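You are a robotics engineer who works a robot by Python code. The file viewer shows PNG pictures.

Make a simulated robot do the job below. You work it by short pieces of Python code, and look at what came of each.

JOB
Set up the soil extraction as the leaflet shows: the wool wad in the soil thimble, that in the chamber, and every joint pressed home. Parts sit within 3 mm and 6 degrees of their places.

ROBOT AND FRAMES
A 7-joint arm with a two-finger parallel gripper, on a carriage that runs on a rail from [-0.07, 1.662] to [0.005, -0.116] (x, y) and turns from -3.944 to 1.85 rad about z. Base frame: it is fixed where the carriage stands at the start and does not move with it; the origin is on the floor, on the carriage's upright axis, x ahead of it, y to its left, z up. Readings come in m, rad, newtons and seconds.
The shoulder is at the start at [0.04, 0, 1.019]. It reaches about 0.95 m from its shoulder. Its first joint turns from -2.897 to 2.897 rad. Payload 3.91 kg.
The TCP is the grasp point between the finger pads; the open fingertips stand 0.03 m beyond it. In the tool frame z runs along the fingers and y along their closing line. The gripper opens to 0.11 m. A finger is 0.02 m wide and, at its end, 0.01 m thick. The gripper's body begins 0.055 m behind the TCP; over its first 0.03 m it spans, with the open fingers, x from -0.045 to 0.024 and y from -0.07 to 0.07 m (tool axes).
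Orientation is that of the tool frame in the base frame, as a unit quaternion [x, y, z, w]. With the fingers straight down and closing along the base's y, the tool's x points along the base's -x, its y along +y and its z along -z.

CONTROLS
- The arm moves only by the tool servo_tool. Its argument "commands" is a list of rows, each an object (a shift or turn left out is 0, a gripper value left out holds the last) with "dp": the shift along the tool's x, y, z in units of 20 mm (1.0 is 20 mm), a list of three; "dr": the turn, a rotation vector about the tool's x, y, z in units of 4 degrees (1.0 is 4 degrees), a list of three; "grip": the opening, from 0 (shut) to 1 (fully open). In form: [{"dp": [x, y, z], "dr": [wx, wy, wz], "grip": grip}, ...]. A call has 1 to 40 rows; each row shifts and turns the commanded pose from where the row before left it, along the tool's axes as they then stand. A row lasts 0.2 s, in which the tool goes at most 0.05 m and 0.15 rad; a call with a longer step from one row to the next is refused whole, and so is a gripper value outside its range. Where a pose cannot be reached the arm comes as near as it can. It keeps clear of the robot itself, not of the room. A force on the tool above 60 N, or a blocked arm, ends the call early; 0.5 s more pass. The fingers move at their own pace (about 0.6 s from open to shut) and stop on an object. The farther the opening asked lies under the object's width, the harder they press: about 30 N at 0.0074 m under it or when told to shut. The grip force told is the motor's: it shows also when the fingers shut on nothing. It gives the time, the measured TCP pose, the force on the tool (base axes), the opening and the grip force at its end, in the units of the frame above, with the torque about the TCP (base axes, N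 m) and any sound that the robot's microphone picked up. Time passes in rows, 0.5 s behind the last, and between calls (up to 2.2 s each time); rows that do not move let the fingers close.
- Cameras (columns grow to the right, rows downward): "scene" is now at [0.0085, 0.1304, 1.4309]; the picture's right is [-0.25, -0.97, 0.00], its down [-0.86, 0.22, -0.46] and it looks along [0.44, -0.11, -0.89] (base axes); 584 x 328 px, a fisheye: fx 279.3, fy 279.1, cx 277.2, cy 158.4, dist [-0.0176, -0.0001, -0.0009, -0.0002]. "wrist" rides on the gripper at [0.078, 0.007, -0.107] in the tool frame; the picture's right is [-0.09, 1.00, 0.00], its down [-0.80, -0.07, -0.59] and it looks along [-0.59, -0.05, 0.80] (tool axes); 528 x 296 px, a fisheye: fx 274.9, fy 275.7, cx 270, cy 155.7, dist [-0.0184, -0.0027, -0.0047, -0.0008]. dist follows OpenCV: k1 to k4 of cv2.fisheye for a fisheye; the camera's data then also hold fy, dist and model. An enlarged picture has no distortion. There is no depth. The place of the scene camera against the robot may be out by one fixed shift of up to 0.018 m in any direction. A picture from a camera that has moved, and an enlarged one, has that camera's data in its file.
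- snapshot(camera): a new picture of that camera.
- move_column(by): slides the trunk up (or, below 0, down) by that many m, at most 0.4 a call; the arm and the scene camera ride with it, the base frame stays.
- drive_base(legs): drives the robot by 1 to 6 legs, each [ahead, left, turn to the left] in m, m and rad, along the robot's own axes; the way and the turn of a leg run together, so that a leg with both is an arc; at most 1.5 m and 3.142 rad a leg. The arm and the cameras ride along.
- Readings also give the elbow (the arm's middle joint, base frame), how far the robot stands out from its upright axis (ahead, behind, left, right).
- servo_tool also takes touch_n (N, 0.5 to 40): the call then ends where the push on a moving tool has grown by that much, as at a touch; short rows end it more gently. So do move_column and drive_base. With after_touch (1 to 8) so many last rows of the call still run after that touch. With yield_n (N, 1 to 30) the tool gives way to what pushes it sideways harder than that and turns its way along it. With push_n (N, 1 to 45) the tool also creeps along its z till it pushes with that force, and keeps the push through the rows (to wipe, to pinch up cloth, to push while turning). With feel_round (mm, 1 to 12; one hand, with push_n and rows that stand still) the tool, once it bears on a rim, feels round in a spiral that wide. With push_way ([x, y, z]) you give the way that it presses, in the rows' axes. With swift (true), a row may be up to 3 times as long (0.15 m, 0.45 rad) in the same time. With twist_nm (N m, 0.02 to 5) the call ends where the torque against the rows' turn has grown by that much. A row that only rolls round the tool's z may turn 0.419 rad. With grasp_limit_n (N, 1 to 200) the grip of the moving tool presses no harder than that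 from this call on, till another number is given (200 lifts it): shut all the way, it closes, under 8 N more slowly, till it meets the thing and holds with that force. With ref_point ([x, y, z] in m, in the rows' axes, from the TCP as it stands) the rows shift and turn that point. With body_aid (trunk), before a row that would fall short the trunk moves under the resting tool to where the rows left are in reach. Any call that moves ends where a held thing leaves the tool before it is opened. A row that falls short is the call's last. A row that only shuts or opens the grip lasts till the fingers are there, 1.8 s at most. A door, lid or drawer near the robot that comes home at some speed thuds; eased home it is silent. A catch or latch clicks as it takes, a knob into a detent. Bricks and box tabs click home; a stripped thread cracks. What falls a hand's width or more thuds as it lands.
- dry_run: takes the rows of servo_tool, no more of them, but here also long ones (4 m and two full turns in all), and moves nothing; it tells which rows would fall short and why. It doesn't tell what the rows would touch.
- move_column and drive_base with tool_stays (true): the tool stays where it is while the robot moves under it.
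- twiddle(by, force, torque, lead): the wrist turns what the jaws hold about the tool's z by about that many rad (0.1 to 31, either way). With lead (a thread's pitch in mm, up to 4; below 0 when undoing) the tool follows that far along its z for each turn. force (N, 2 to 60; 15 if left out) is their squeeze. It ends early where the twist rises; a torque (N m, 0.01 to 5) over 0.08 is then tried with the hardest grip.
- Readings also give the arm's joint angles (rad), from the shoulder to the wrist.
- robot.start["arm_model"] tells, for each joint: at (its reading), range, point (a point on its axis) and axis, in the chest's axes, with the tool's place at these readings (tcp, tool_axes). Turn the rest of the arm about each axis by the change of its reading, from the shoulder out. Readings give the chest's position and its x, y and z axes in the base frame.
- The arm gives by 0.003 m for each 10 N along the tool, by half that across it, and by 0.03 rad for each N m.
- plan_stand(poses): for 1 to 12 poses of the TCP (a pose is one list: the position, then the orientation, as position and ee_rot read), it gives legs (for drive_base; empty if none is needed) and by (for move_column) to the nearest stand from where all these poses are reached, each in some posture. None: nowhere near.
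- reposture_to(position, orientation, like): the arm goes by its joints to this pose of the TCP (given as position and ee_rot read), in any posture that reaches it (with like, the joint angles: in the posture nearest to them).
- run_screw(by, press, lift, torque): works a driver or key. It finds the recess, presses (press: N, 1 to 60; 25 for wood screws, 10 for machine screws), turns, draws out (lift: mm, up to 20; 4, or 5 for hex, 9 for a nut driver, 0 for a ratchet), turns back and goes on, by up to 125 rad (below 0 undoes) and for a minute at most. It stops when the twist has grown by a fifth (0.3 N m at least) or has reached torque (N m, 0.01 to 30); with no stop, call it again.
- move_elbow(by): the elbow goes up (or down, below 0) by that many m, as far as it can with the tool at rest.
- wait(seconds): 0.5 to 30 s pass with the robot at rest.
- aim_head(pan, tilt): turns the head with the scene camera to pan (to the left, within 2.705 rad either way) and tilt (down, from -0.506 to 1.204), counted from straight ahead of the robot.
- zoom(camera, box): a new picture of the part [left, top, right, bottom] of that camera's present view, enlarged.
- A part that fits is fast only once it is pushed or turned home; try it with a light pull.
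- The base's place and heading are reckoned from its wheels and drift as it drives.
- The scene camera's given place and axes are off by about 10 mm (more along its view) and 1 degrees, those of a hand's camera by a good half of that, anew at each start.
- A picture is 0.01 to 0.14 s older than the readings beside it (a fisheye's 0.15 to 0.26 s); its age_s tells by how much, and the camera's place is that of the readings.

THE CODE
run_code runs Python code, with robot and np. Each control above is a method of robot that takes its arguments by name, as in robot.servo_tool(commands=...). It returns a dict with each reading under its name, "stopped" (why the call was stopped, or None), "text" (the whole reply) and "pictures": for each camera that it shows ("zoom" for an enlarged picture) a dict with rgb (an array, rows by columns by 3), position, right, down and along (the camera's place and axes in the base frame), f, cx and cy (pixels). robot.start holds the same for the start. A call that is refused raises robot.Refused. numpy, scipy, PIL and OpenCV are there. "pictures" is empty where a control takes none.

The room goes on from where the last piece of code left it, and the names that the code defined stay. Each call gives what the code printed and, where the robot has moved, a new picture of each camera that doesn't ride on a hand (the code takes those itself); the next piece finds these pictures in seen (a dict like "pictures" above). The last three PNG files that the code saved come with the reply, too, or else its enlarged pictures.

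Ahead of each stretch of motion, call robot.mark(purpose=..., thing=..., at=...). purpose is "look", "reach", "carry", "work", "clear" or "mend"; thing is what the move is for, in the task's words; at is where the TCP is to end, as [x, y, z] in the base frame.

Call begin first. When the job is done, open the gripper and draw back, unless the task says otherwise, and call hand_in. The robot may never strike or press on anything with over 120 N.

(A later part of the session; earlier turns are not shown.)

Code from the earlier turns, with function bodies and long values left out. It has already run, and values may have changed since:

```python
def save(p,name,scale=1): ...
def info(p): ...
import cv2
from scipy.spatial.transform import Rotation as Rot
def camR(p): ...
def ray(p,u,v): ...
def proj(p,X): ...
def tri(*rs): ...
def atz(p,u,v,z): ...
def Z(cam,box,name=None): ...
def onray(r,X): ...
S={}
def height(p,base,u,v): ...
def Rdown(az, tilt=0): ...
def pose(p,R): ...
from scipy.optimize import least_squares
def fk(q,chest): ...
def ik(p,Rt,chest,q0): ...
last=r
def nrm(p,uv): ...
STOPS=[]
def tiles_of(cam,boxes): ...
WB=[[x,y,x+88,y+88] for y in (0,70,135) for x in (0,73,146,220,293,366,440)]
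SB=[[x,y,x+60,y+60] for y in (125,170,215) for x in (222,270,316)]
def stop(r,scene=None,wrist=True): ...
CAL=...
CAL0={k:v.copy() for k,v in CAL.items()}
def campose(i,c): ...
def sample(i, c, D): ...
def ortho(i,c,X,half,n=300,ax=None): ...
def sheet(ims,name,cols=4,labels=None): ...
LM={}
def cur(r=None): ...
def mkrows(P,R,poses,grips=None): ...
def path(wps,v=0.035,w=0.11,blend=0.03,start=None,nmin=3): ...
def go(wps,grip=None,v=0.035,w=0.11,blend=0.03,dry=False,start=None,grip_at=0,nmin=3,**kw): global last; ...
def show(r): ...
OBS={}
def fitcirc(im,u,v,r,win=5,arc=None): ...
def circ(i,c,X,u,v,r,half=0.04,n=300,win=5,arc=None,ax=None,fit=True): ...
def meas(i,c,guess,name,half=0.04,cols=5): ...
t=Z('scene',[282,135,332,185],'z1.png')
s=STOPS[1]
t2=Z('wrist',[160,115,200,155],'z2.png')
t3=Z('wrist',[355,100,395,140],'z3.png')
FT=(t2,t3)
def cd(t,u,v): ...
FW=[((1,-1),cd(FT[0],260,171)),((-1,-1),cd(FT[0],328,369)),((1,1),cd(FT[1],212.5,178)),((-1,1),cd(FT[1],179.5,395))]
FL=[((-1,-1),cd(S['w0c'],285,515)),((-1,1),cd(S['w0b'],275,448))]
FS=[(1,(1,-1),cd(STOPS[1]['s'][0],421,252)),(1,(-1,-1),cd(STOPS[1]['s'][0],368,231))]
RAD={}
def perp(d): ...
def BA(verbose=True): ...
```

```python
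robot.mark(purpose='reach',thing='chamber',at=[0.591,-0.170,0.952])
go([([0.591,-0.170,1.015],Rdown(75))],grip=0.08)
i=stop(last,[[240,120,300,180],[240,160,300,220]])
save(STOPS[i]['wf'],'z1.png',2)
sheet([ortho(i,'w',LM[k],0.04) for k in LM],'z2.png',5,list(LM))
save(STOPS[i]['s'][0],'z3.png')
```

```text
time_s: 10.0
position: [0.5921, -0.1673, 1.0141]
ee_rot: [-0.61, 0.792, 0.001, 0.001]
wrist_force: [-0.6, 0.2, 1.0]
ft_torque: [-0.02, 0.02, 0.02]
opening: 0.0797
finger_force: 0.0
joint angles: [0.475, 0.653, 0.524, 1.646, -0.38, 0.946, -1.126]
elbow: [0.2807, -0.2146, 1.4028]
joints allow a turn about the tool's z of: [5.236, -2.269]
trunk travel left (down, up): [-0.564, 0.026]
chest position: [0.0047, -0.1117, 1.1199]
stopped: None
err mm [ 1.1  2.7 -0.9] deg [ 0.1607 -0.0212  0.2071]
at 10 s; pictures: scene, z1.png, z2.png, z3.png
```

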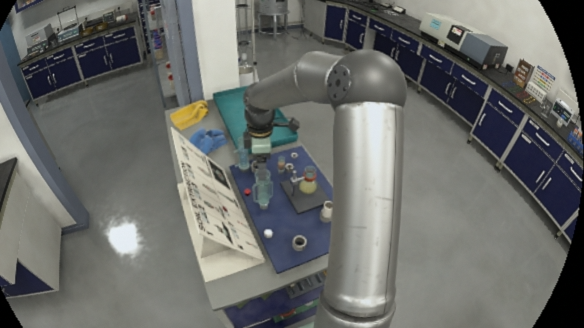

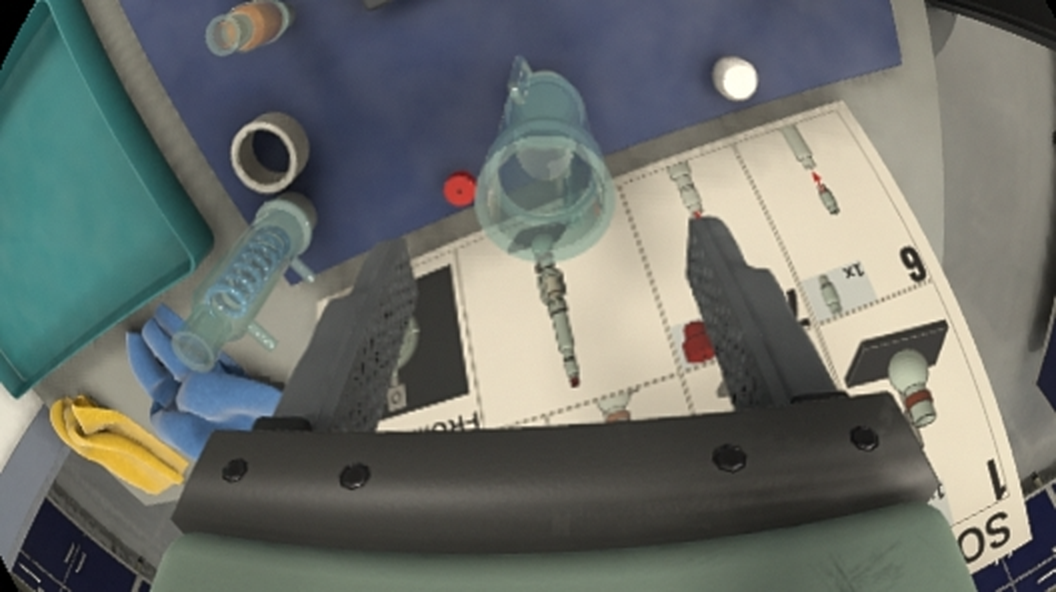

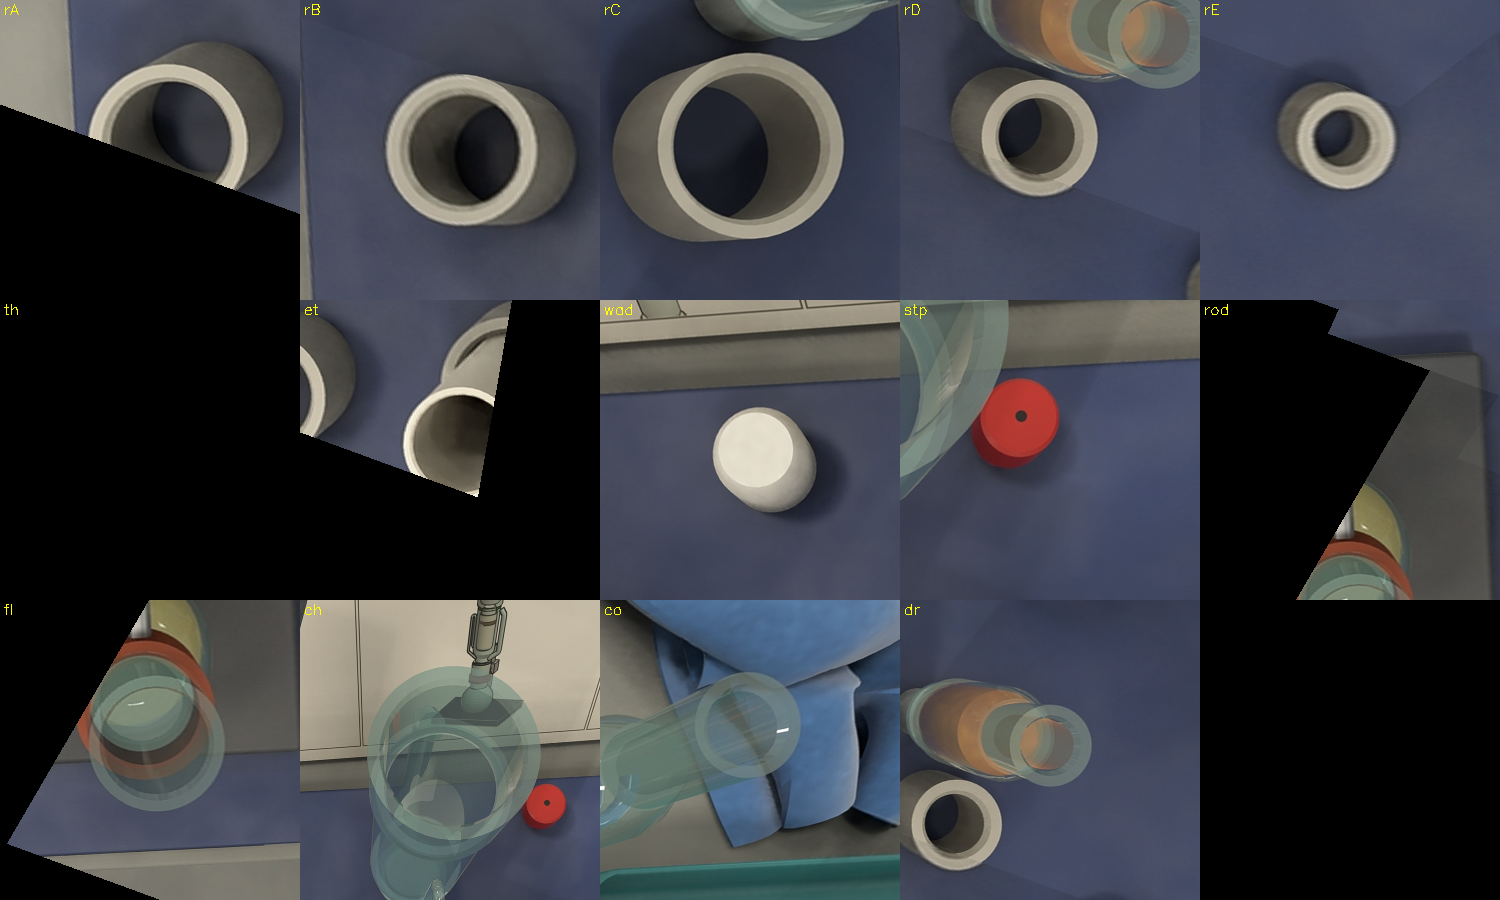

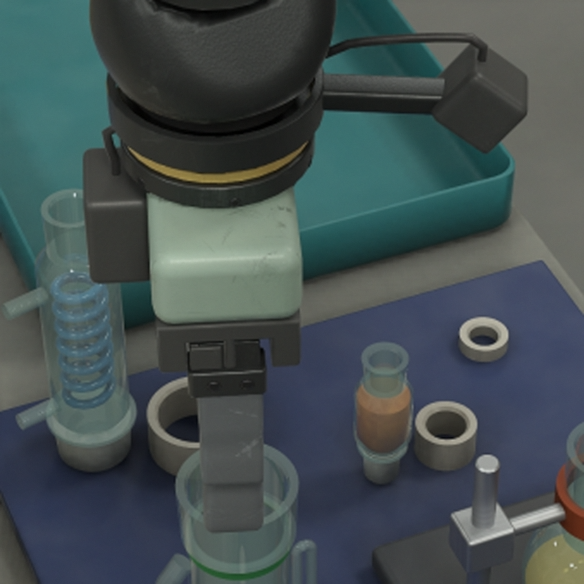

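```python
meas(2,'w',dict(rB=(162,150,76),rC=(151,146,93),rD=(140,138,58),rE=(147,140,48),wad=(156,149,37),stp=(121,116,6),fl=(157,143,68),ch=(154,153,87),co=(148,125,53),dr=(151,145,41)),'z1.png')
BA()
```

```text
2 w rB [ 0.415  -0.2241  0.8182] 20.04 0.24 1.0
2 w rC [ 0.7721 -0.2047  0.8126] 24.77 0.22 1.0
2 w rD [ 0.7328 -0.3191  0.7988] 15.46 0.23 1.0
2 w rE [ 0.7959 -0.3663  0.7902] 12.95 0.23 1.0
2 w wad [ 0.4807 -0.1466  0.8124] 9.97 0.03 0.85
2 w stp [ 0.6663 -0.1259  0.7959] 1.51 0.05 1.0
2 w fl [ 0.5985 -0.3327  0.9128] 18.11 0.06 0.99
2 w ch [ 0.5919 -0.1709  0.956 ] 23.15 0.04 0.96
2 w co [ 0.7951 -0.1518  0.9355] 14.12 0.21 0.98
2 w dr [ 0.7211 -0.2813  0.8696] 10.92 0.01 0.98
1 w rB [ 0.17 -0.07] 0.02
1 w rC [-0.14 -0.01] 0.07
1 w et [0.03 0.05] 0.01
1 w wad [-0.16 -0.07] 0.01
1 w rod [ 0.   -0.03] -0.01
1 w fl [0.   0.01] -0.03
1 w ch [ 0.11 -0.05] 0.0
1 w dr [-0.04  0.06] -0.01
0 s rA [-0.    0.03] 0.06
0 s rB [0.13 0.3 ] 0.04
0 s rC [0.16 0.3 ] 0.16
0 s rD [0.03 0.07] 0.15
0 s rE [-0.12  0.12] 0.21
0 s th [-0.07 -0.47] 0.12
0 s et [ 0.41 -0.15] 0.09
0 s wad [-0.26 -0.06] -0.11
0 s stp [-0.08 -0.06] 0.18
0 s rod [-0.12 -0.18] 0.04
0 s fl [ 0.28 -0.08] 0.08
0 s ch [-0.32 -0.71] 0.03
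0 s co [-0.07 -0.16] 0.14
0 s dr [0.02 0.26] 0.08
0 w rA [-0.    0.01] -0.03
0 w th [ 0.03 -0.18] -0.05
0 w et [ 0.01 -0.11] -0.07
0 w rB [-0.03  0.42] -0.13
2 w rB [-0.09 -0.06] 0.01
2 w rC [0.03 0.07] -0.05
2 w rD [-0.01  0.01] -0.02
2 w rE [-0.02 -0.01] -0.03
2 w wad [0.06 0.06] 0.01
2 w stp [ 0.   -0.01] -0.02
2 w fl [0.01 0.01] 0.01
2 w ch [-0.01 -0.03] -0.0
2 w co [ 0.01 -0.01] -0.01
2 w dr [ 0.01 -0.  ] -0.0
fw [-0.122   0.2256]
fw [-0.062  -0.0795]
fw [0.0466 0.1181]
fw [0.006  0.0419]
fl -0.07271413914133937
fl 0.03273724803068531
fs [0.5901 0.4431]
fs [-0.4945  0.8259]
cost 13.271303181470369 
cal [  1.576   -0.1933   1.3213   5.2025   4.6253   1.4462  12.6254  -5.4964
   8.9893 -14.8751  -4.6862   4.4533  -0.3596   0.119   -0.0133] 
sd [0.546  0.4925 1.2107 2.6914 2.4584 2.1495 3.0021 3.0769 2.9287 3.4748
 3.6363 2.9197 0.161  0.2749 0.9791] 
pose [[-0.1 -0.1 -0.  -1.2  0.6  1.4]
 [ 0.3 -0.1 -0.5  1.7 -1.2 -0.2]
 [-0.2  0.1  0.6 -1.2  1.2 -1.7]]
ch [ 0.592  -0.1697  0.9539  0.0235] [0.7 0.7 1.5]
co [ 0.7865 -0.1558  0.9423  0.0136] [1.8 1.1 1.9]
dr [ 0.7224 -0.2827  0.8669  0.0111] [1.5 1.  2.1]
et [ 0.4785 -0.3511  0.8572  0.0156] [0.9 0.8 1.8]
fl [ 0.5982 -0.3349  0.9097  0.0185] [0.9 0.8 1.6]
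rA [ 0.3974 -0.3551  0.8121  0.0216] [1.2 0.9 2. ]
rB [ 0.412  -0.2238  0.8152  0.0203] [0.8 0.7 1.9]
rC [ 0.7738 -0.2057  0.8093  0.025 ] [2.  1.1 2.6]
rD [ 0.7293 -0.3192  0.8044  0.0152] [2.1 1.3 3.5]
rE [ 0.7949 -0.368   0.7908  0.0129] [4.1 2.4 5.6]
rod [ 0.5947 -0.2768  0.9246  0.0049] [1.1 0.7 1.9]
stp [ 0.6617 -0.1316  0.8094  0.0014] [1.2 1.1 2.2]
th [ 0.4292 -0.4348  0.8582  0.0156] [1.3 0.9 1.8]
wad [ 0.4793 -0.146   0.81    0.0101] [0.8 0.8 1.9]
at 10 s; pictures: z1.png
```

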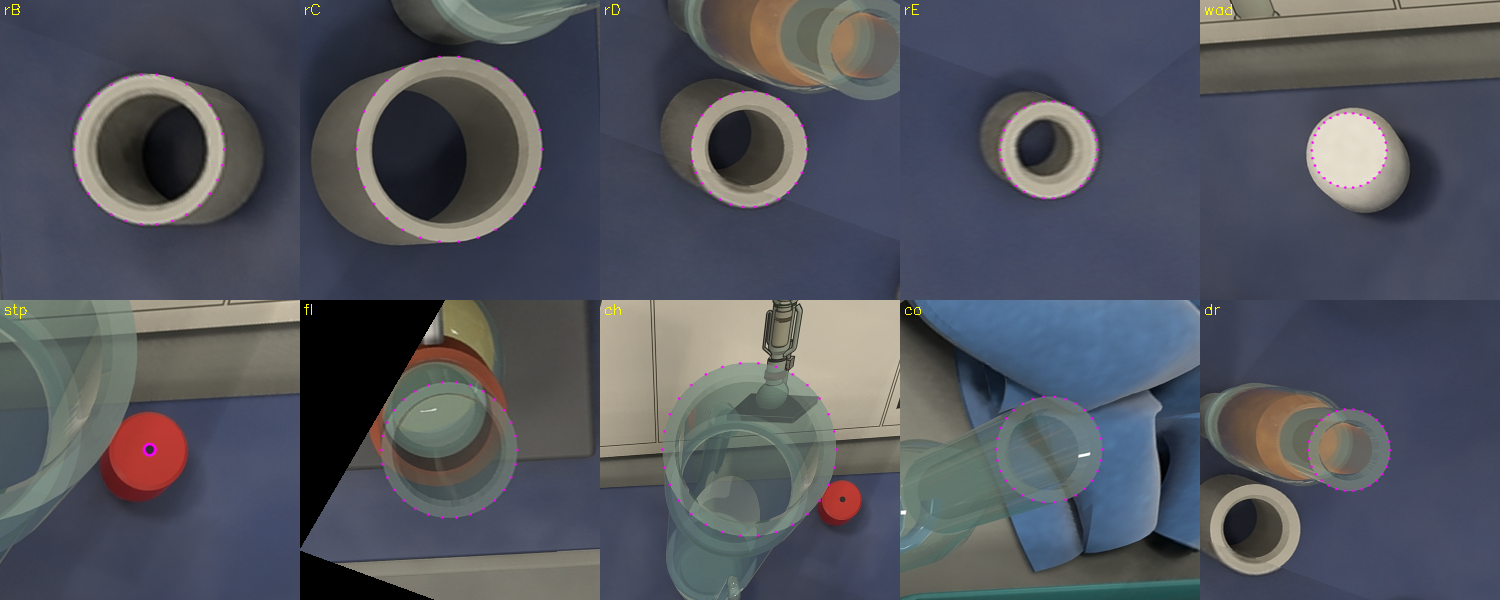

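```python
def elev(i,c,X,z0,z1,hw=0.045,sc=0.0002,grid=True,gain=1.2):
    o,R=campose(i,c);d=np.array(X)-o;d[2]=0;d/=np.linalg.norm(d);a=np.array([d[1],-d[0],0])
    n=int(round(2*hw/sc));m=int(round((z1-z0)/sc));g=(np.arange(n)-(n-1)/2)*sc;zs=z1-np.arange(m)*sc
    P=np.array([X[0],X[1],0])+g[None,:,None]*a+zs[:,None,None]*np.array([0,0,1.])
    im=np.ascontiguousarray(np.clip(sample(i,c,(P-o)@R)*gain,0,255).astype(np.uint8))
    if grid:
        for z in np.arange(np.ceil(z0*100),z1*100)/100:
            v=int(round((z1-z)/sc));cv2.putText(im,'%.2f'%z,(0,v+4),0,0.4,(255,255,0),1)
            for x in np.arange(-3,4)*0.01: cv2.circle(im,(int(n/2+x/sc),v),2 if x==0 else 1,(255,255,0),-1)
    return im
sheet([elev(0,'s',LM['ch'],0.76,0.99),elev(1,'w',LM['ch'],0.76,0.99),elev(0,'s',LM['co'],0.76,0.99),elev(2,'w',LM['co'],0.76,0.99)],'z1.png')
sheet([elev(i,c,LM[k],0.76,0.89,0.025,0.00015) for i,c,k in [(0,'s','dr'),(1,'w','dr'),(0,'s','stp'),(0,'s','wad'),(0,'s','th')]],'z2.png',5)
sheet([elev(i,c,LM[k],0.78,0.95,0.045,0.0002) for i,c,k in [(0,'s','fl'),(1,'w','fl')]],'z3.png',2)
```

```text
at 10 s; pictures: z1.png, z2.png, z3.png
```

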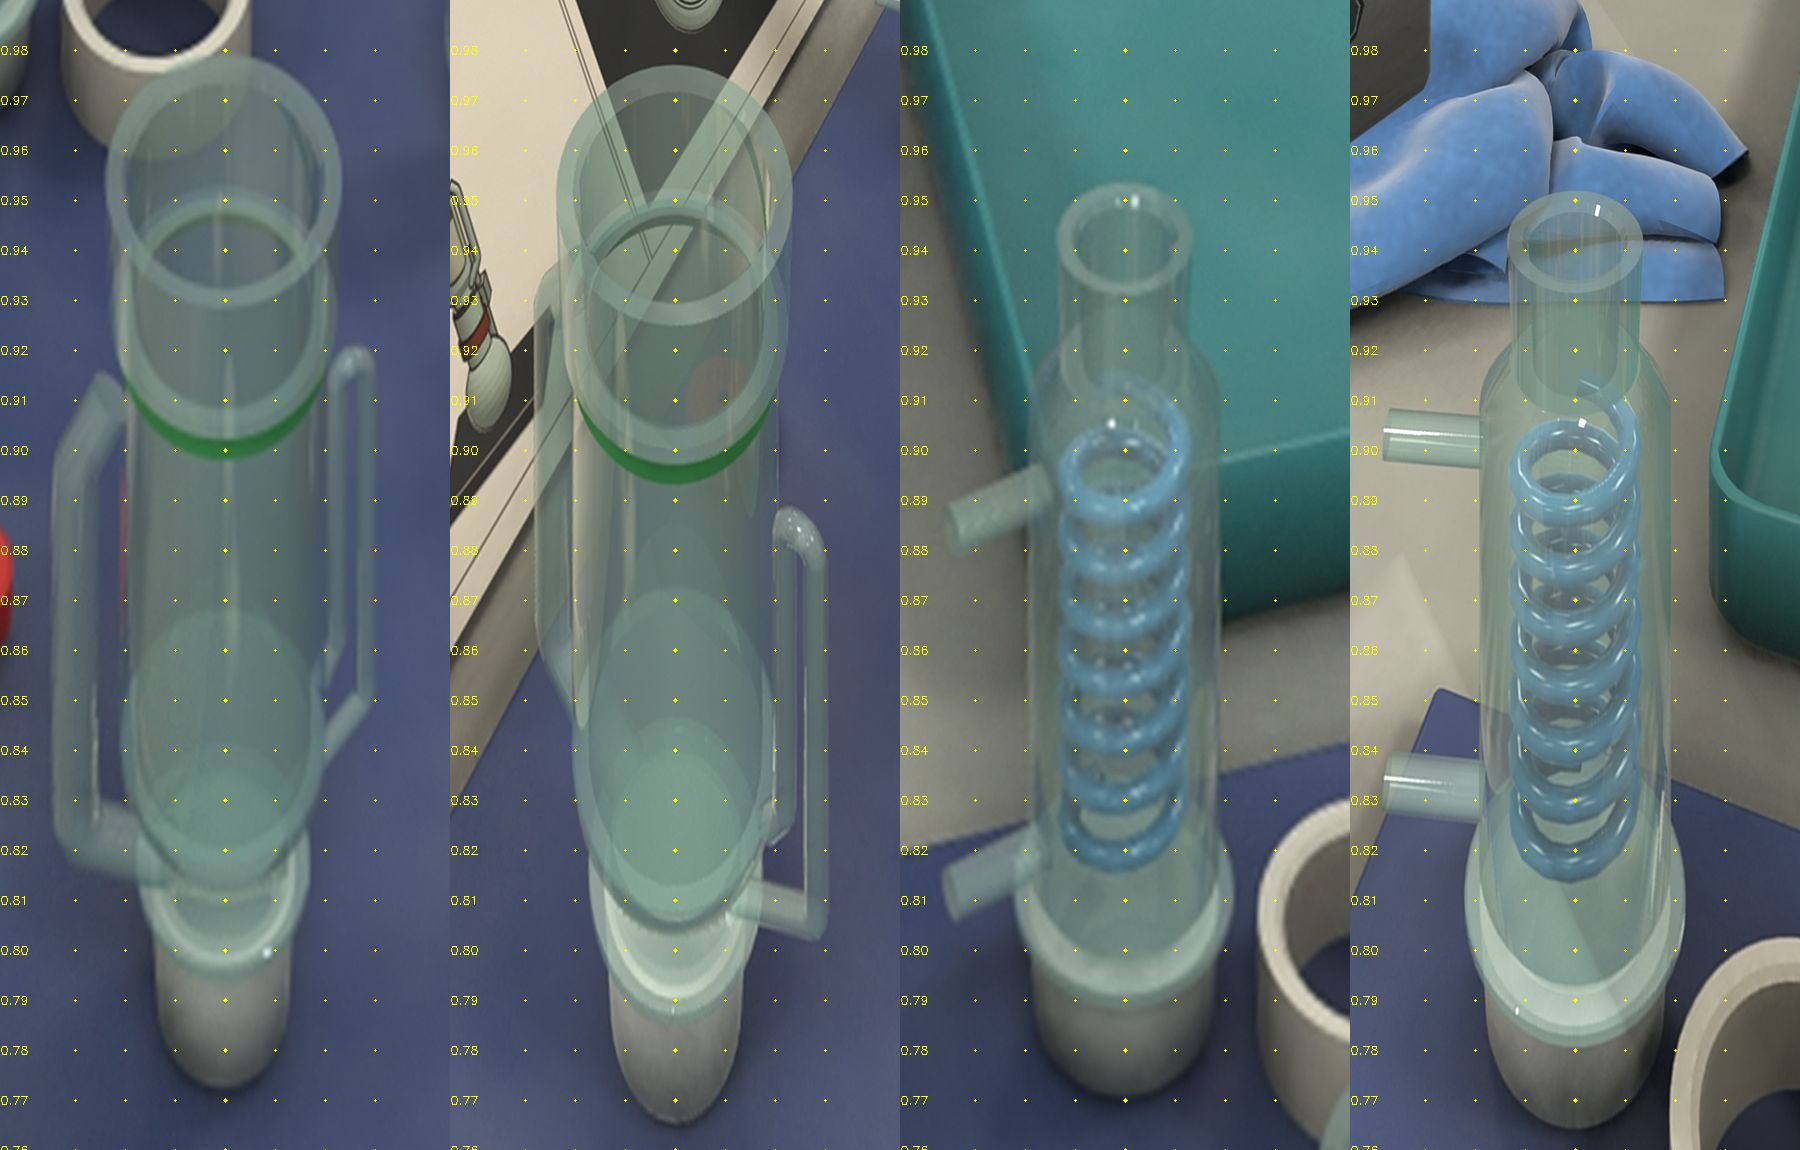

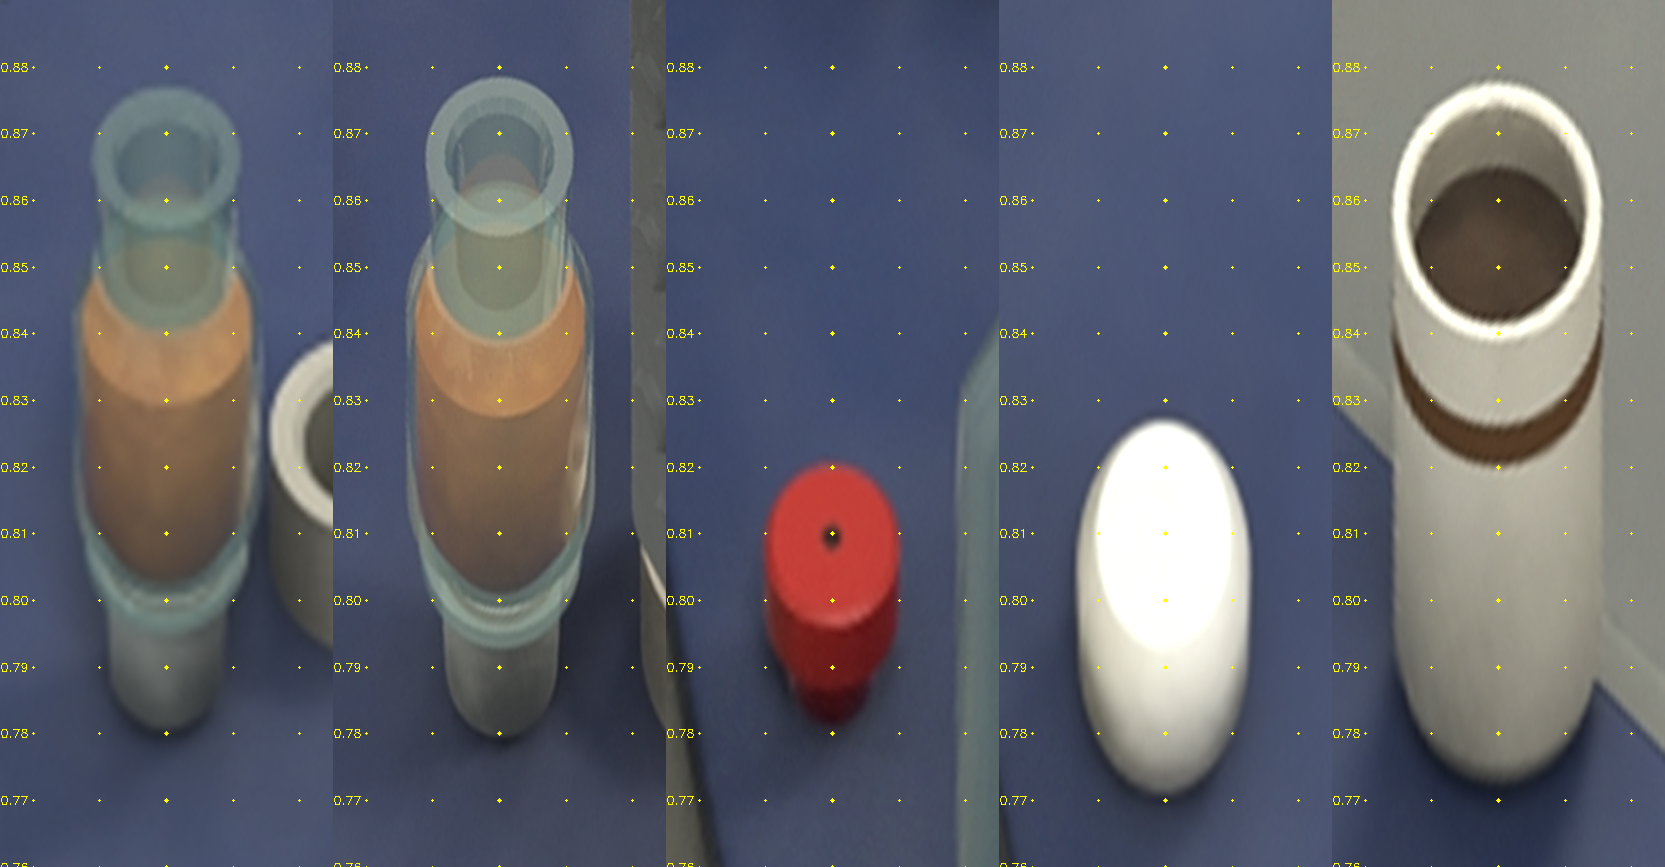

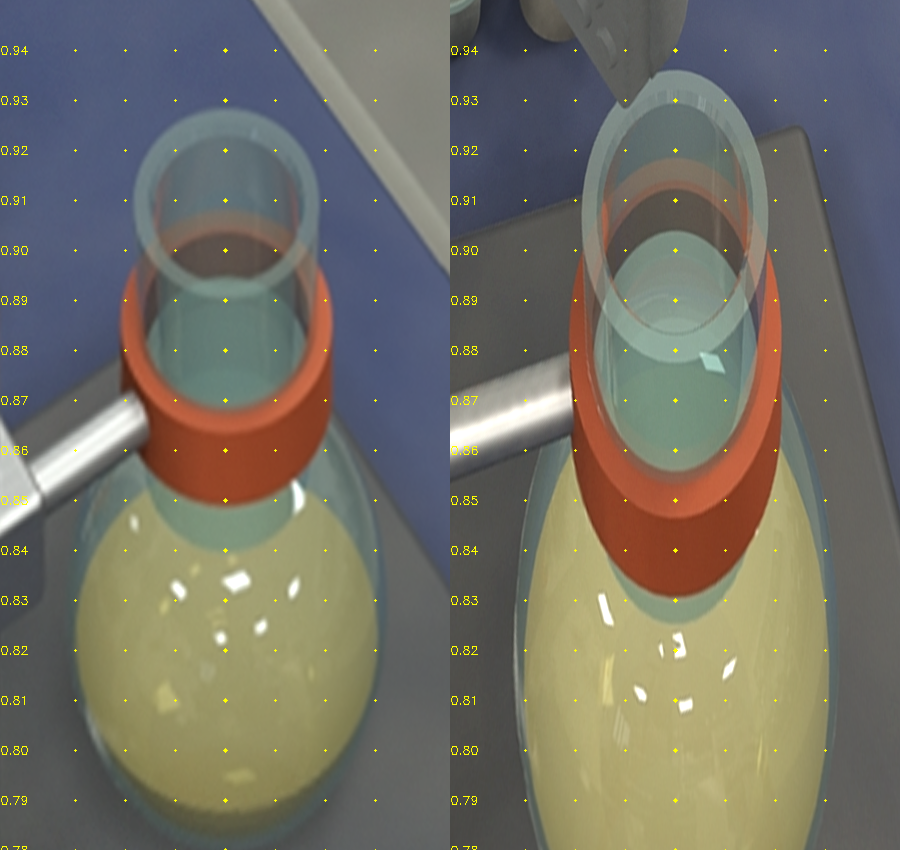

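```python
def elevray(i,c,X,lat,z):
    o,R=campose(i,c);d=np.array(X)-o;d[2]=0;d/=np.linalg.norm(d);a=np.array([d[1],-d[0],0])
    P=np.array([X[0],X[1],z])+lat*a;return o,(P-o)/np.linalg.norm(P-o)
def x2(r1,r2):
    t=np.linalg.solve(np.c_[r1[1][:2],-r2[1][:2]],r2[0][:2]-r1[0][:2]);return r1[0][:2]+t[0]*r1[1][:2]
def azi(v): return np.degrees(np.arctan2(v[1],v[0]))
v=x2(elevray(0,'s',LM['ch'],0.0283,0.88),elevray(1,'w',LM['ch'],0.0283,0.85))-LM['ch'][:2];print('thin',v,azi(v)+180)
X,e=tri(elevray(0,'s',LM['co'],(953-900-224.5)*0.0002,0.99-534*0.0002),elevray(2,'w',LM['co'],(1386-1350-224.5)*0.0002,0.99-435*0.0002));print('port',X,e,azi(X-LM['co']))
print('rod',azi(LM['rod']-LM['fl']))
ims=[]
for z in (0.90,0.835):
    im=np.ascontiguousarray(np.clip(ortho(2,'w',[*LM['ch'][:2],z],0.05,500)*1.2,0,255).astype(np.uint8))
    for a in (-70,-75,-80): cv2.circle(im,(int(250+200*np.cos(np.radians(a))),int(250-200*np.sin(np.radians(a)))),2,(255,255,0),-1);cv2.circle(im,(int(250+150*np.cos(np.radians(a))),int(250-150*np.sin(np.radians(a)))),1,(255,255,0),-1)
    ims.append(im)
ims.append(ortho(2,'w',[*LM['co'][:2],X[2]],0.05,500))
sheet(ims,'z1.png',3)
```

```text
thin [ 0.0026 -0.031 ] 94.88401755838635
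port [ 0.7751 -0.1193  0.9003] [0.0001556833631203854, 0.00015568336312045256] 107.37222558696669
rod 93.40944923953526
at 10 s; pictures: z1.png
```

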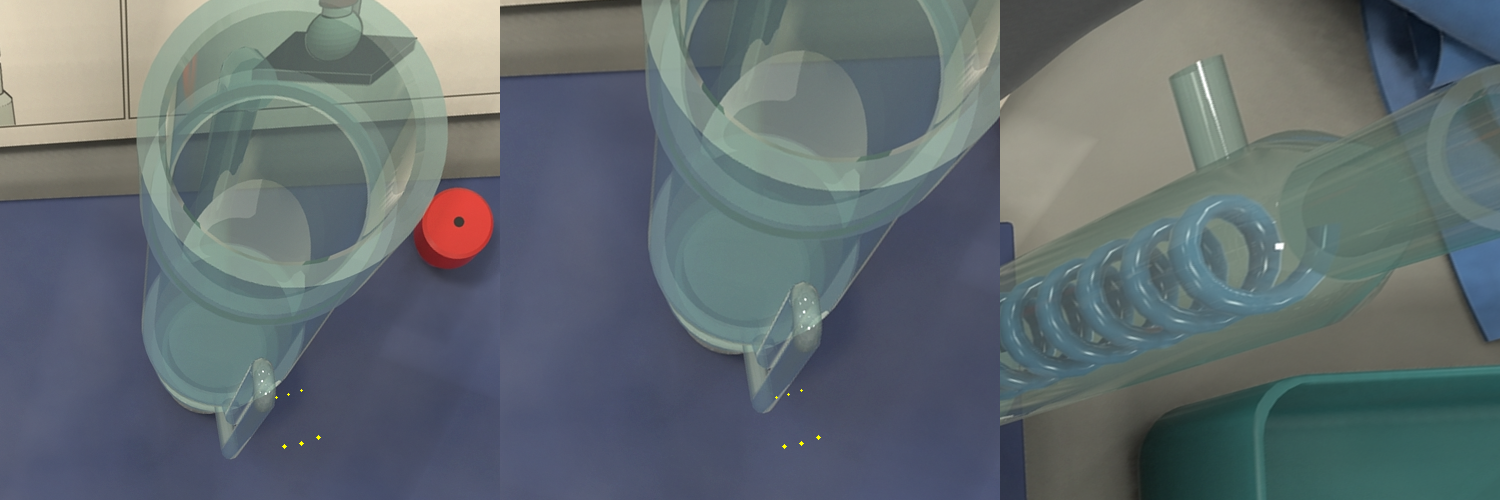

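```python
robot.mark(purpose='reach',thing='chamber',at=[0.592,-0.1697,0.943])
go([([0.5921,-0.1698,0.943],Rdown(75))],v=0.02)
def quick(r=None,wb=None,sb=None):
    global WB
    keep=WB; WB=wb if wb is not None else [[x,y,x+88,y+88] for y in (0,65,130) for x in (160,230,300)]
    i=stop(r or last,sb); WB=keep
    STOPS[i]['dz']=float(STOPS[i]['sf']['position'][2]-STOPS[0]['sf']['position'][2])
    if abs(STOPS[i]['dz'])<0.0005: STOPS[i]['dz']=0
    else: print('scene dz',STOPS[i]['dz'])
    return i
i=quick(sb=[[238,150,288,200]])
save(STOPS[i]['wf'],'z1.png',2);save(STOPS[i]['s'][0],'z2.png')
o=circ(i,'w',LM['ch'],149.5,149.5,88,win=6);print(o['X'],o['r'],o['e']);sheet([o['im']],'z3.png',1)
P,R=cur();print(R.T@(o['X']-P))
```

```text
time_s: 11.9
position: [0.5924, -0.1695, 0.9429]
ee_rot: [-0.609, 0.793, 0.001, 0.002]
wrist_force: [-0.9, -0.3, -0.4]
ft_torque: [-0.01, 0.0, -0.02]
opening: 0.0797
finger_force: 0.0
joint angles: [0.442, 0.757, 0.468, 1.676, -0.436, 0.812, -1.089]
elbow: [0.3122, -0.2157, 1.3702]
joints allow a turn about the tool's z of: [5.236, -2.269]
trunk travel left (down, up): [-0.564, 0.026]
chest position: [0.0045, -0.1116, 1.1199]
stopped: None
err mm [ 0.3  0.3 -0.1] deg [ 0.2305 -0.1121  0.0463]
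[ 0.5902 -0.1704  0.9539] 0.023323112534138254 0.20996904765422642
[ 0.0014  0.0019 -0.011 ]
at 12 s; pictures: scene, z1.png, z2.png, z3.png
```

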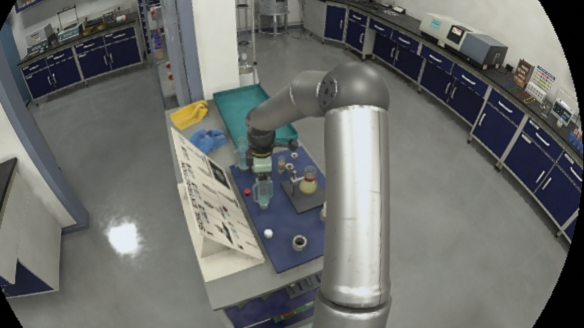

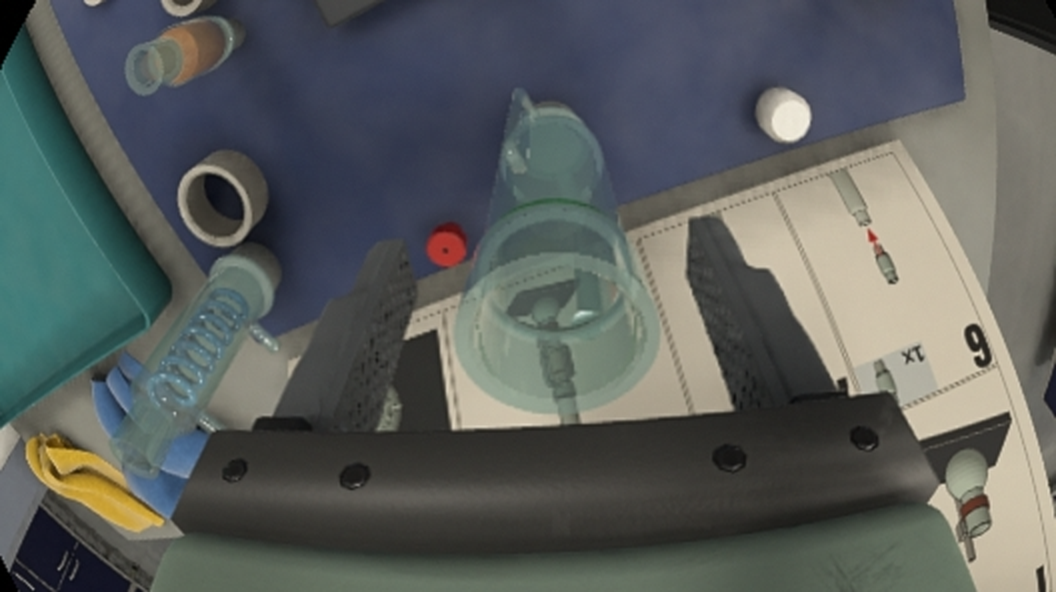

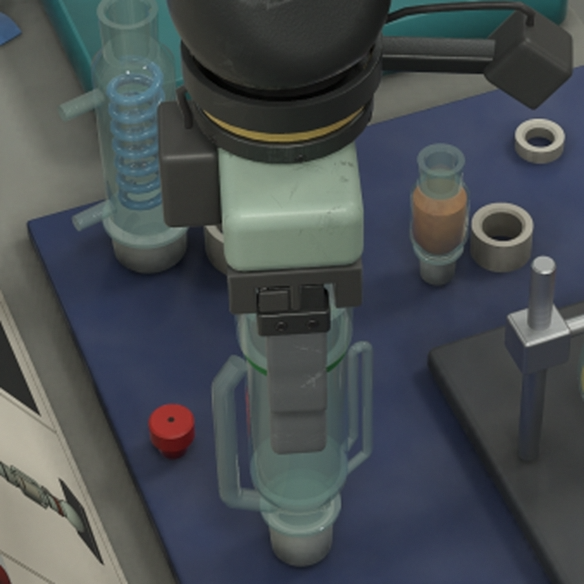

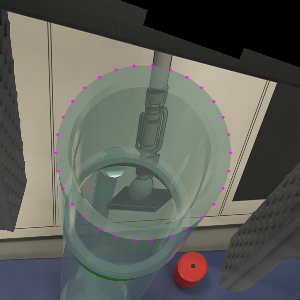

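```python
OBS[(3,'w','ch')]=o
STOPS[3]['w']+=tiles_of('wrist',[[50,0,138,88],[70,60,158,148],[350,15,438,103],[30,170,118,258]])
def auto(i,c,ks,name='z1.png',win=7):
    ims=[]
    for k in ks:
        sc=0.08/300;im=cv2.GaussianBlur(ortho(i,c,LM[k],0.04),(0,0),1.2);r=RAD[k]/sc
        th=np.radians(np.arange(0,360,5));du,dv=np.meshgrid(np.arange(-14,15),np.arange(-14,15));du=du.ravel();dv=dv.ravel()
        def smp(rr): return cv2.remap(im,(149.5+du[:,None]+rr*np.cos(th)).astype(np.float32),(149.5+dv[:,None]+rr*np.sin(th)).astype(np.float32),cv2.INTER_LINEAR)
        j=np.sqrt(np.linalg.norm(smp(r+1)-smp(r-1),axis=2)).mean(1).argmax()
        o=circ(i,c,LM[k],149.5+du[j],149.5+dv[j],r,win=3);OBS[(i,c,k)]=o;ims.append(o['im']);print(k,(o['X']-LM[k])*1000,round(o['r']*1000,2),round(o['e'],2),round(o['fr'],2))
    sheet(ims,name,min(5,len(ks)),ks)
auto(3,'w',['rC','dr','stp','wad'])
BA()
for s in STOPS:
    P,R,_=fk(s['q'],s['chest']);Rw=camR(s['wf'])@CAL0['wR'].T
    print((P-s['P'])*1000,Rot.from_matrix(R@s['R'].T).as_rotvec()*1000,'|',(s['wf']['position']-Rw@CAL0['wt']-s['P'])*1000,Rot.from_matrix(Rw@s['R'].T).as_rotvec()*1000)
```

```text
rC [-1.22   -0.8741  0.    ] 25.1 0.05 1.0
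dr [-2.4717 -0.6507  0.    ] 11.06 0.05 0.98
stp [-0.956  -0.5159  0.    ] 1.44 0.02 1.0
wad [-0.6776  0.7224  0.    ] 10.15 0.26 0.92
1 w rB [ 0.13 -0.07] 0.02
1 w rC [-0.02 -0.11] 0.09
1 w et [0.03 0.05] 0.01
1 w wad [-0.18 -0.15] 0.06
1 w rod [ 0.   -0.03] -0.01
1 w fl [0.   0.01] -0.03
1 w ch [0.08 0.06] -0.01
1 w dr [0.01 0.08] -0.0
0 s rA [-0.    0.03] 0.07
0 s rB [0.11 0.28] 0.04
0 s rC [-0.02  0.45] 0.15
0 s rD [0.06 0.06] 0.14
0 s rE [-0.04  0.1 ] 0.19
0 s th [-0.06 -0.43] 0.13
0 s et [ 0.42 -0.12] 0.09
0 s wad [-0.17 -0.04] -0.06
0 s stp [-0.08 -0.08] 0.19
0 s rod [-0.12 -0.18] 0.04
0 s fl [ 0.29 -0.1 ] 0.08
0 s ch [-0.25 -0.83] 0.05
0 s co [-0.08 -0.22] 0.14
0 s dr [0.   0.21] 0.08
0 w rA [-0.    0.01] -0.03
0 w th [ 0.02 -0.16] -0.05
0 w et [ 0.01 -0.1 ] -0.08
0 w rB [0.04 0.37] -0.15
2 w rB [-0.08 -0.05] 0.01
2 w rC [0.03 0.01] -0.01
2 w rD [-0.    0.01] -0.02
2 w rE [-0.01  0.  ] -0.02
2 w wad [ 0.03 -0.03] 0.06
2 w stp [0.08 0.01] -0.01
2 w fl [0.01 0.01] 0.01
2 w ch [-0.03  0.  ] -0.02
2 w co [ 0.02 -0.01] -0.01
2 w dr [-0.02  0.02] 0.01
3 w ch [ 0.02 -0.03] 0.01
3 w rC [-0.07  0.05] -0.04
3 w dr [ 0.01 -0.03] -0.01
3 w stp [-0.05 -0.02] -0.01
3 w wad [-0.   0.1] -0.06
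fw [-0.1474  0.1882]
fw [-0.0693 -0.1371]
fw [0.0741 0.1496]
fw [0.0356 0.087 ]
fl -0.18503159651007195
fl -0.13401781283755068
fs [0.517  0.4777]
fs [-0.5449  0.8972]
cost 20.47060154854497 
cal [  1.4856  -0.6727   1.0669   2.3889   5.9759   0.7194  14.2571  -5.044
   8.9934 -14.9053  -2.8696   2.816   -0.356    0.1525  -0.0011] 
sd [0.5184 0.4509 1.2099 2.4396 2.1799 2.0857 2.8454 2.9256 2.8301 3.2353
 3.41   2.8873 0.1617 0.2768 0.9789] 
pose [[-0.  -0.2 -0.1 -2.   0.6  0.8]
 [ 0.  -0.1 -0.8  1.5 -1.8 -1.8]
 [-0.8  0.1  0.3 -0.1  0.8 -4. ]
 [ 0.8  0.1  0.5 -1.1  2.3  4. ]]
ch [ 0.5913 -0.1698  0.9538  0.0235] [0.6 0.6 1.3]
co [ 0.7855 -0.1563  0.942   0.0136] [1.6 1.  1.7]
dr [ 0.7209 -0.2828  0.8671  0.011 ] [1.3 0.8 1.8]
et [ 0.4775 -0.3508  0.8577  0.0156] [0.8 0.7 1.7]
fl [ 0.5972 -0.3348  0.9099  0.0185] [0.8 0.7 1.5]
rA [ 0.3965 -0.3547  0.8127  0.0216] [1.1 0.8 1.8]
rB [ 0.4112 -0.2236  0.816   0.0203] [0.7 0.6 1.6]
rC [ 0.7717 -0.2061  0.8103  0.0249] [1.7 1.  2.2]
rD [ 0.7275 -0.3192  0.8049  0.0152] [1.9 1.2 3.3]
rE [ 0.7924 -0.3677  0.7917  0.0129] [3.8 2.2 5.3]
rod [ 0.5939 -0.2768  0.9247  0.0049] [1.  0.6 1.8]
stp [ 0.6607 -0.132   0.8096  0.0014] [1.  0.9 1.9]
th [ 0.4283 -0.4344  0.8585  0.0156] [1.2 0.7 1.8]
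wad [ 0.4785 -0.1459  0.8108  0.0101] [0.7 0.7 1.6]
[-0.7482  0.5234  0.8449] [-1.807   0.8972  0.1006] | [ 0.5019 -1.2809 -1.6833] [-0.4721  0.9047 -0.6722]
[ 0.6471 -0.2798  0.8622] [ 1.7656 -3.9254 -0.1025] | [-0.1057 -1.6361 -2.026 ] [ 6.2043  1.4732 -0.1809]
[-0.4578 -0.1037  0.8947] [ 0.5262  0.1529 -1.7892] | [-1.258  -1.5323 -0.5443] [ 3.0167  3.6847 -1.1358]
[-0.106  -0.8765  3.0812] [-0.682  -0.3823 -1.131 ] | [-2.0331 -1.0687  3.2191] [ 2.0717  3.0736 -0.7981]
at 12 s; pictures: z1.png
```

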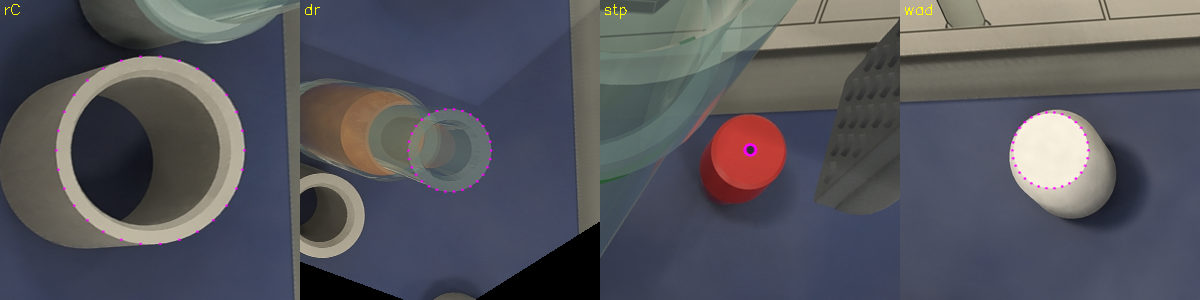

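```python
s=STOPS[3]; d=s['Rc'].T@(LM['ch']-s['Pc']); print(d)
last=robot.servo_tool(commands=[dict(dp=[d[0]/0.02,d[1]/0.02,0],grip=0.056/0.11),dict(grip=0.048/0.11),dict(grip=0.036/0.11)]); show(last)
i=quick(sb=[[238,150,288,200],[238,170,288,220]])
save(STOPS[i]['wf'],'z1.png',2)
o=circ(i,'w',LM['ch'],149.5,149.5,88,win=6);print(o['X'],o['r'],o['e'])
P,R=cur();print(R.T@(o['X']-P))
sheet([elev(0,'s',LM['ch'],0.76,0.99),elev(i,'s',LM['ch'],0.76,0.99)],'z2.png',2)
```

```text
[ 0.0008  0.0017 -0.0104]
time_s: 12.7
position: [0.5898, -0.1707, 0.9433]
ee_rot: [-0.605, 0.796, 0.001, 0.002]
wrist_force: [-0.2, 0.4, 0.1]
mean force: [0.08, 0.17, 0.27]
ft_torque: [-0.01, 0.03, 0.0]
opening: 0.0451
finger_force: 27.9
joint angles: [0.443, 0.754, 0.464, 1.684, -0.433, 0.808, -1.084]
elbow: [0.308, -0.2227, 1.3696]
joints allow a turn about the tool's z of: [5.236, -2.269]
trunk travel left (down, up): [-0.564, 0.026]
chest position: [0.0045, -0.1116, 1.1199]
stopped: None
[ 0.5903 -0.1702  0.9538] 0.023517001787110296 0.038720162145992276
[-0.0007 -0.0003 -0.0104]
at 13 s; pictures: scene, z1.png, z2.png
```

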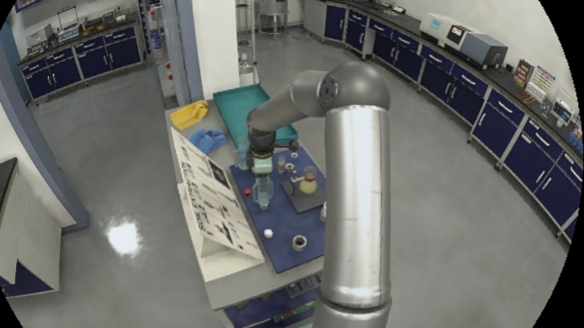

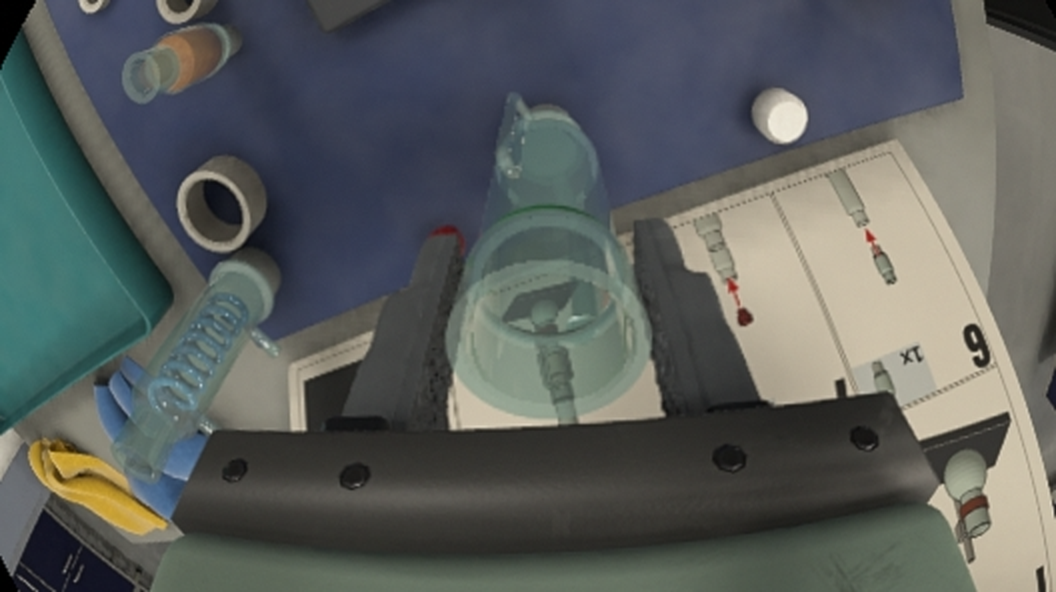

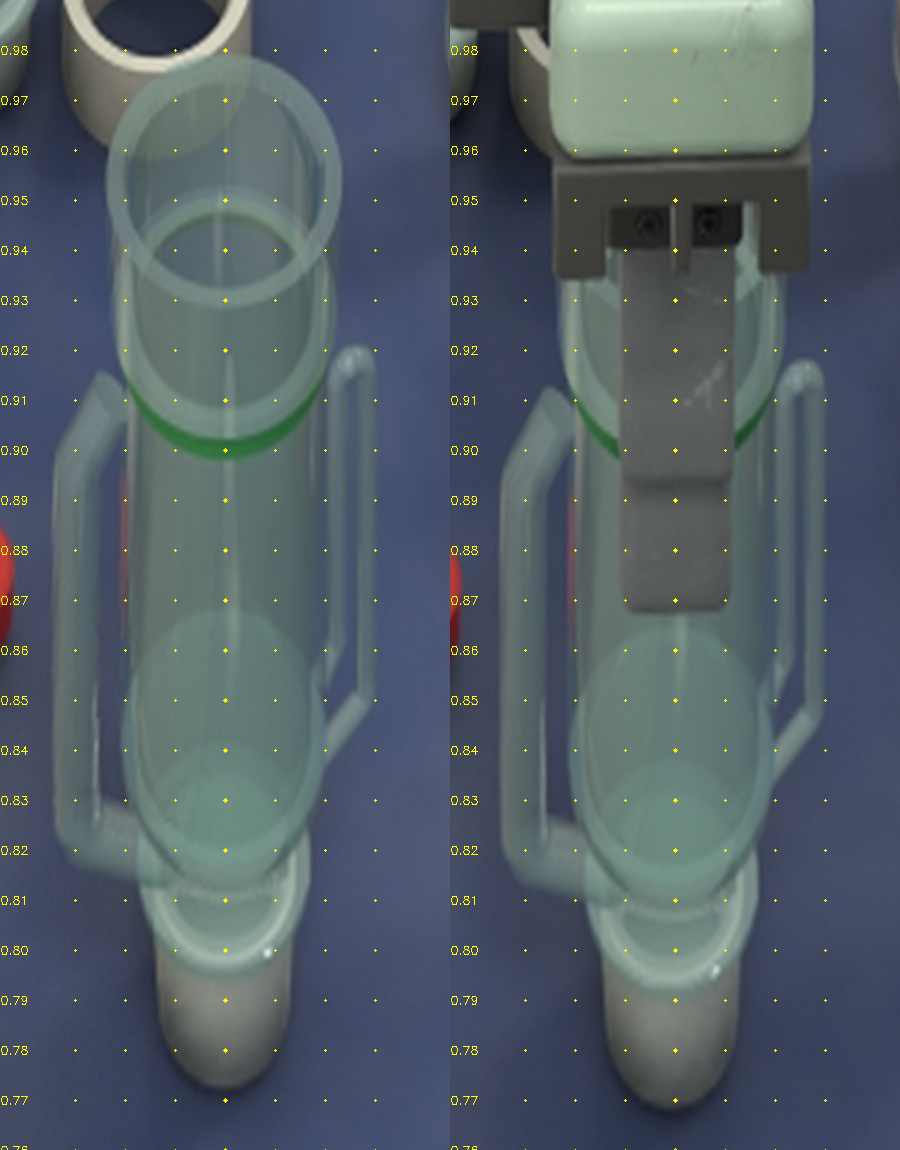

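```python
robot.mark(purpose='carry',thing='chamber',at=[0.597,-0.335,1.037])
P,R=cur()
def Rz(a): return Rot.from_euler('z',a,degrees=True).as_matrix()
fl=LM['fl'].copy()
wps=[(P+[0,0,0.05],R),([0.592,-0.205,1.112],Rz(-35)@R),([fl[0],fl[1],1.118],Rz(-85)@R),([fl[0],fl[1],1.079],Rz(-91.5)@R)]
go(wps,v=0.03,blend=0.025,dry=True)
go(wps,v=0.03,blend=0.025)
i=stop(last,SB)
save(STOPS[i]['wf'],'z1.png',2)
sheet([ortho(i,'w',LM[k],0.04) for k in LM],'z2.png',5,list(LM))
sheet([elev(i,'s',LM['fl'],0.84,1.07)],'z3.png',1)
```

```text
20 every row is in reach
time_s: 17.2
position: [0.5973, -0.3362, 1.0816]
ee_rot: [0.146, 0.989, -0.001, 0.003]
wrist_force: [0.5, 1.5, -0.6]
ft_torque: [-0.01, -0.01, -0.04]
opening: 0.0451
finger_force: 27.9
joint angles: [0.494, 0.63, 0.169, 1.386, -0.112, 1.126, -0.017]
elbow: [0.2692, -0.2272, 1.4028]
joints allow a turn about the tool's z of: [3.665, -3.491]
trunk travel left (down, up): [-0.564, 0.026]
chest position: [0.003, -0.1125, 1.1182]
stopped: None
err mm [ 0.1353 -1.3917  2.6   ] deg [-0.0456 -0.096   0.2315]
at 17 s; pictures: scene, z1.png, z2.png, z3.png
```

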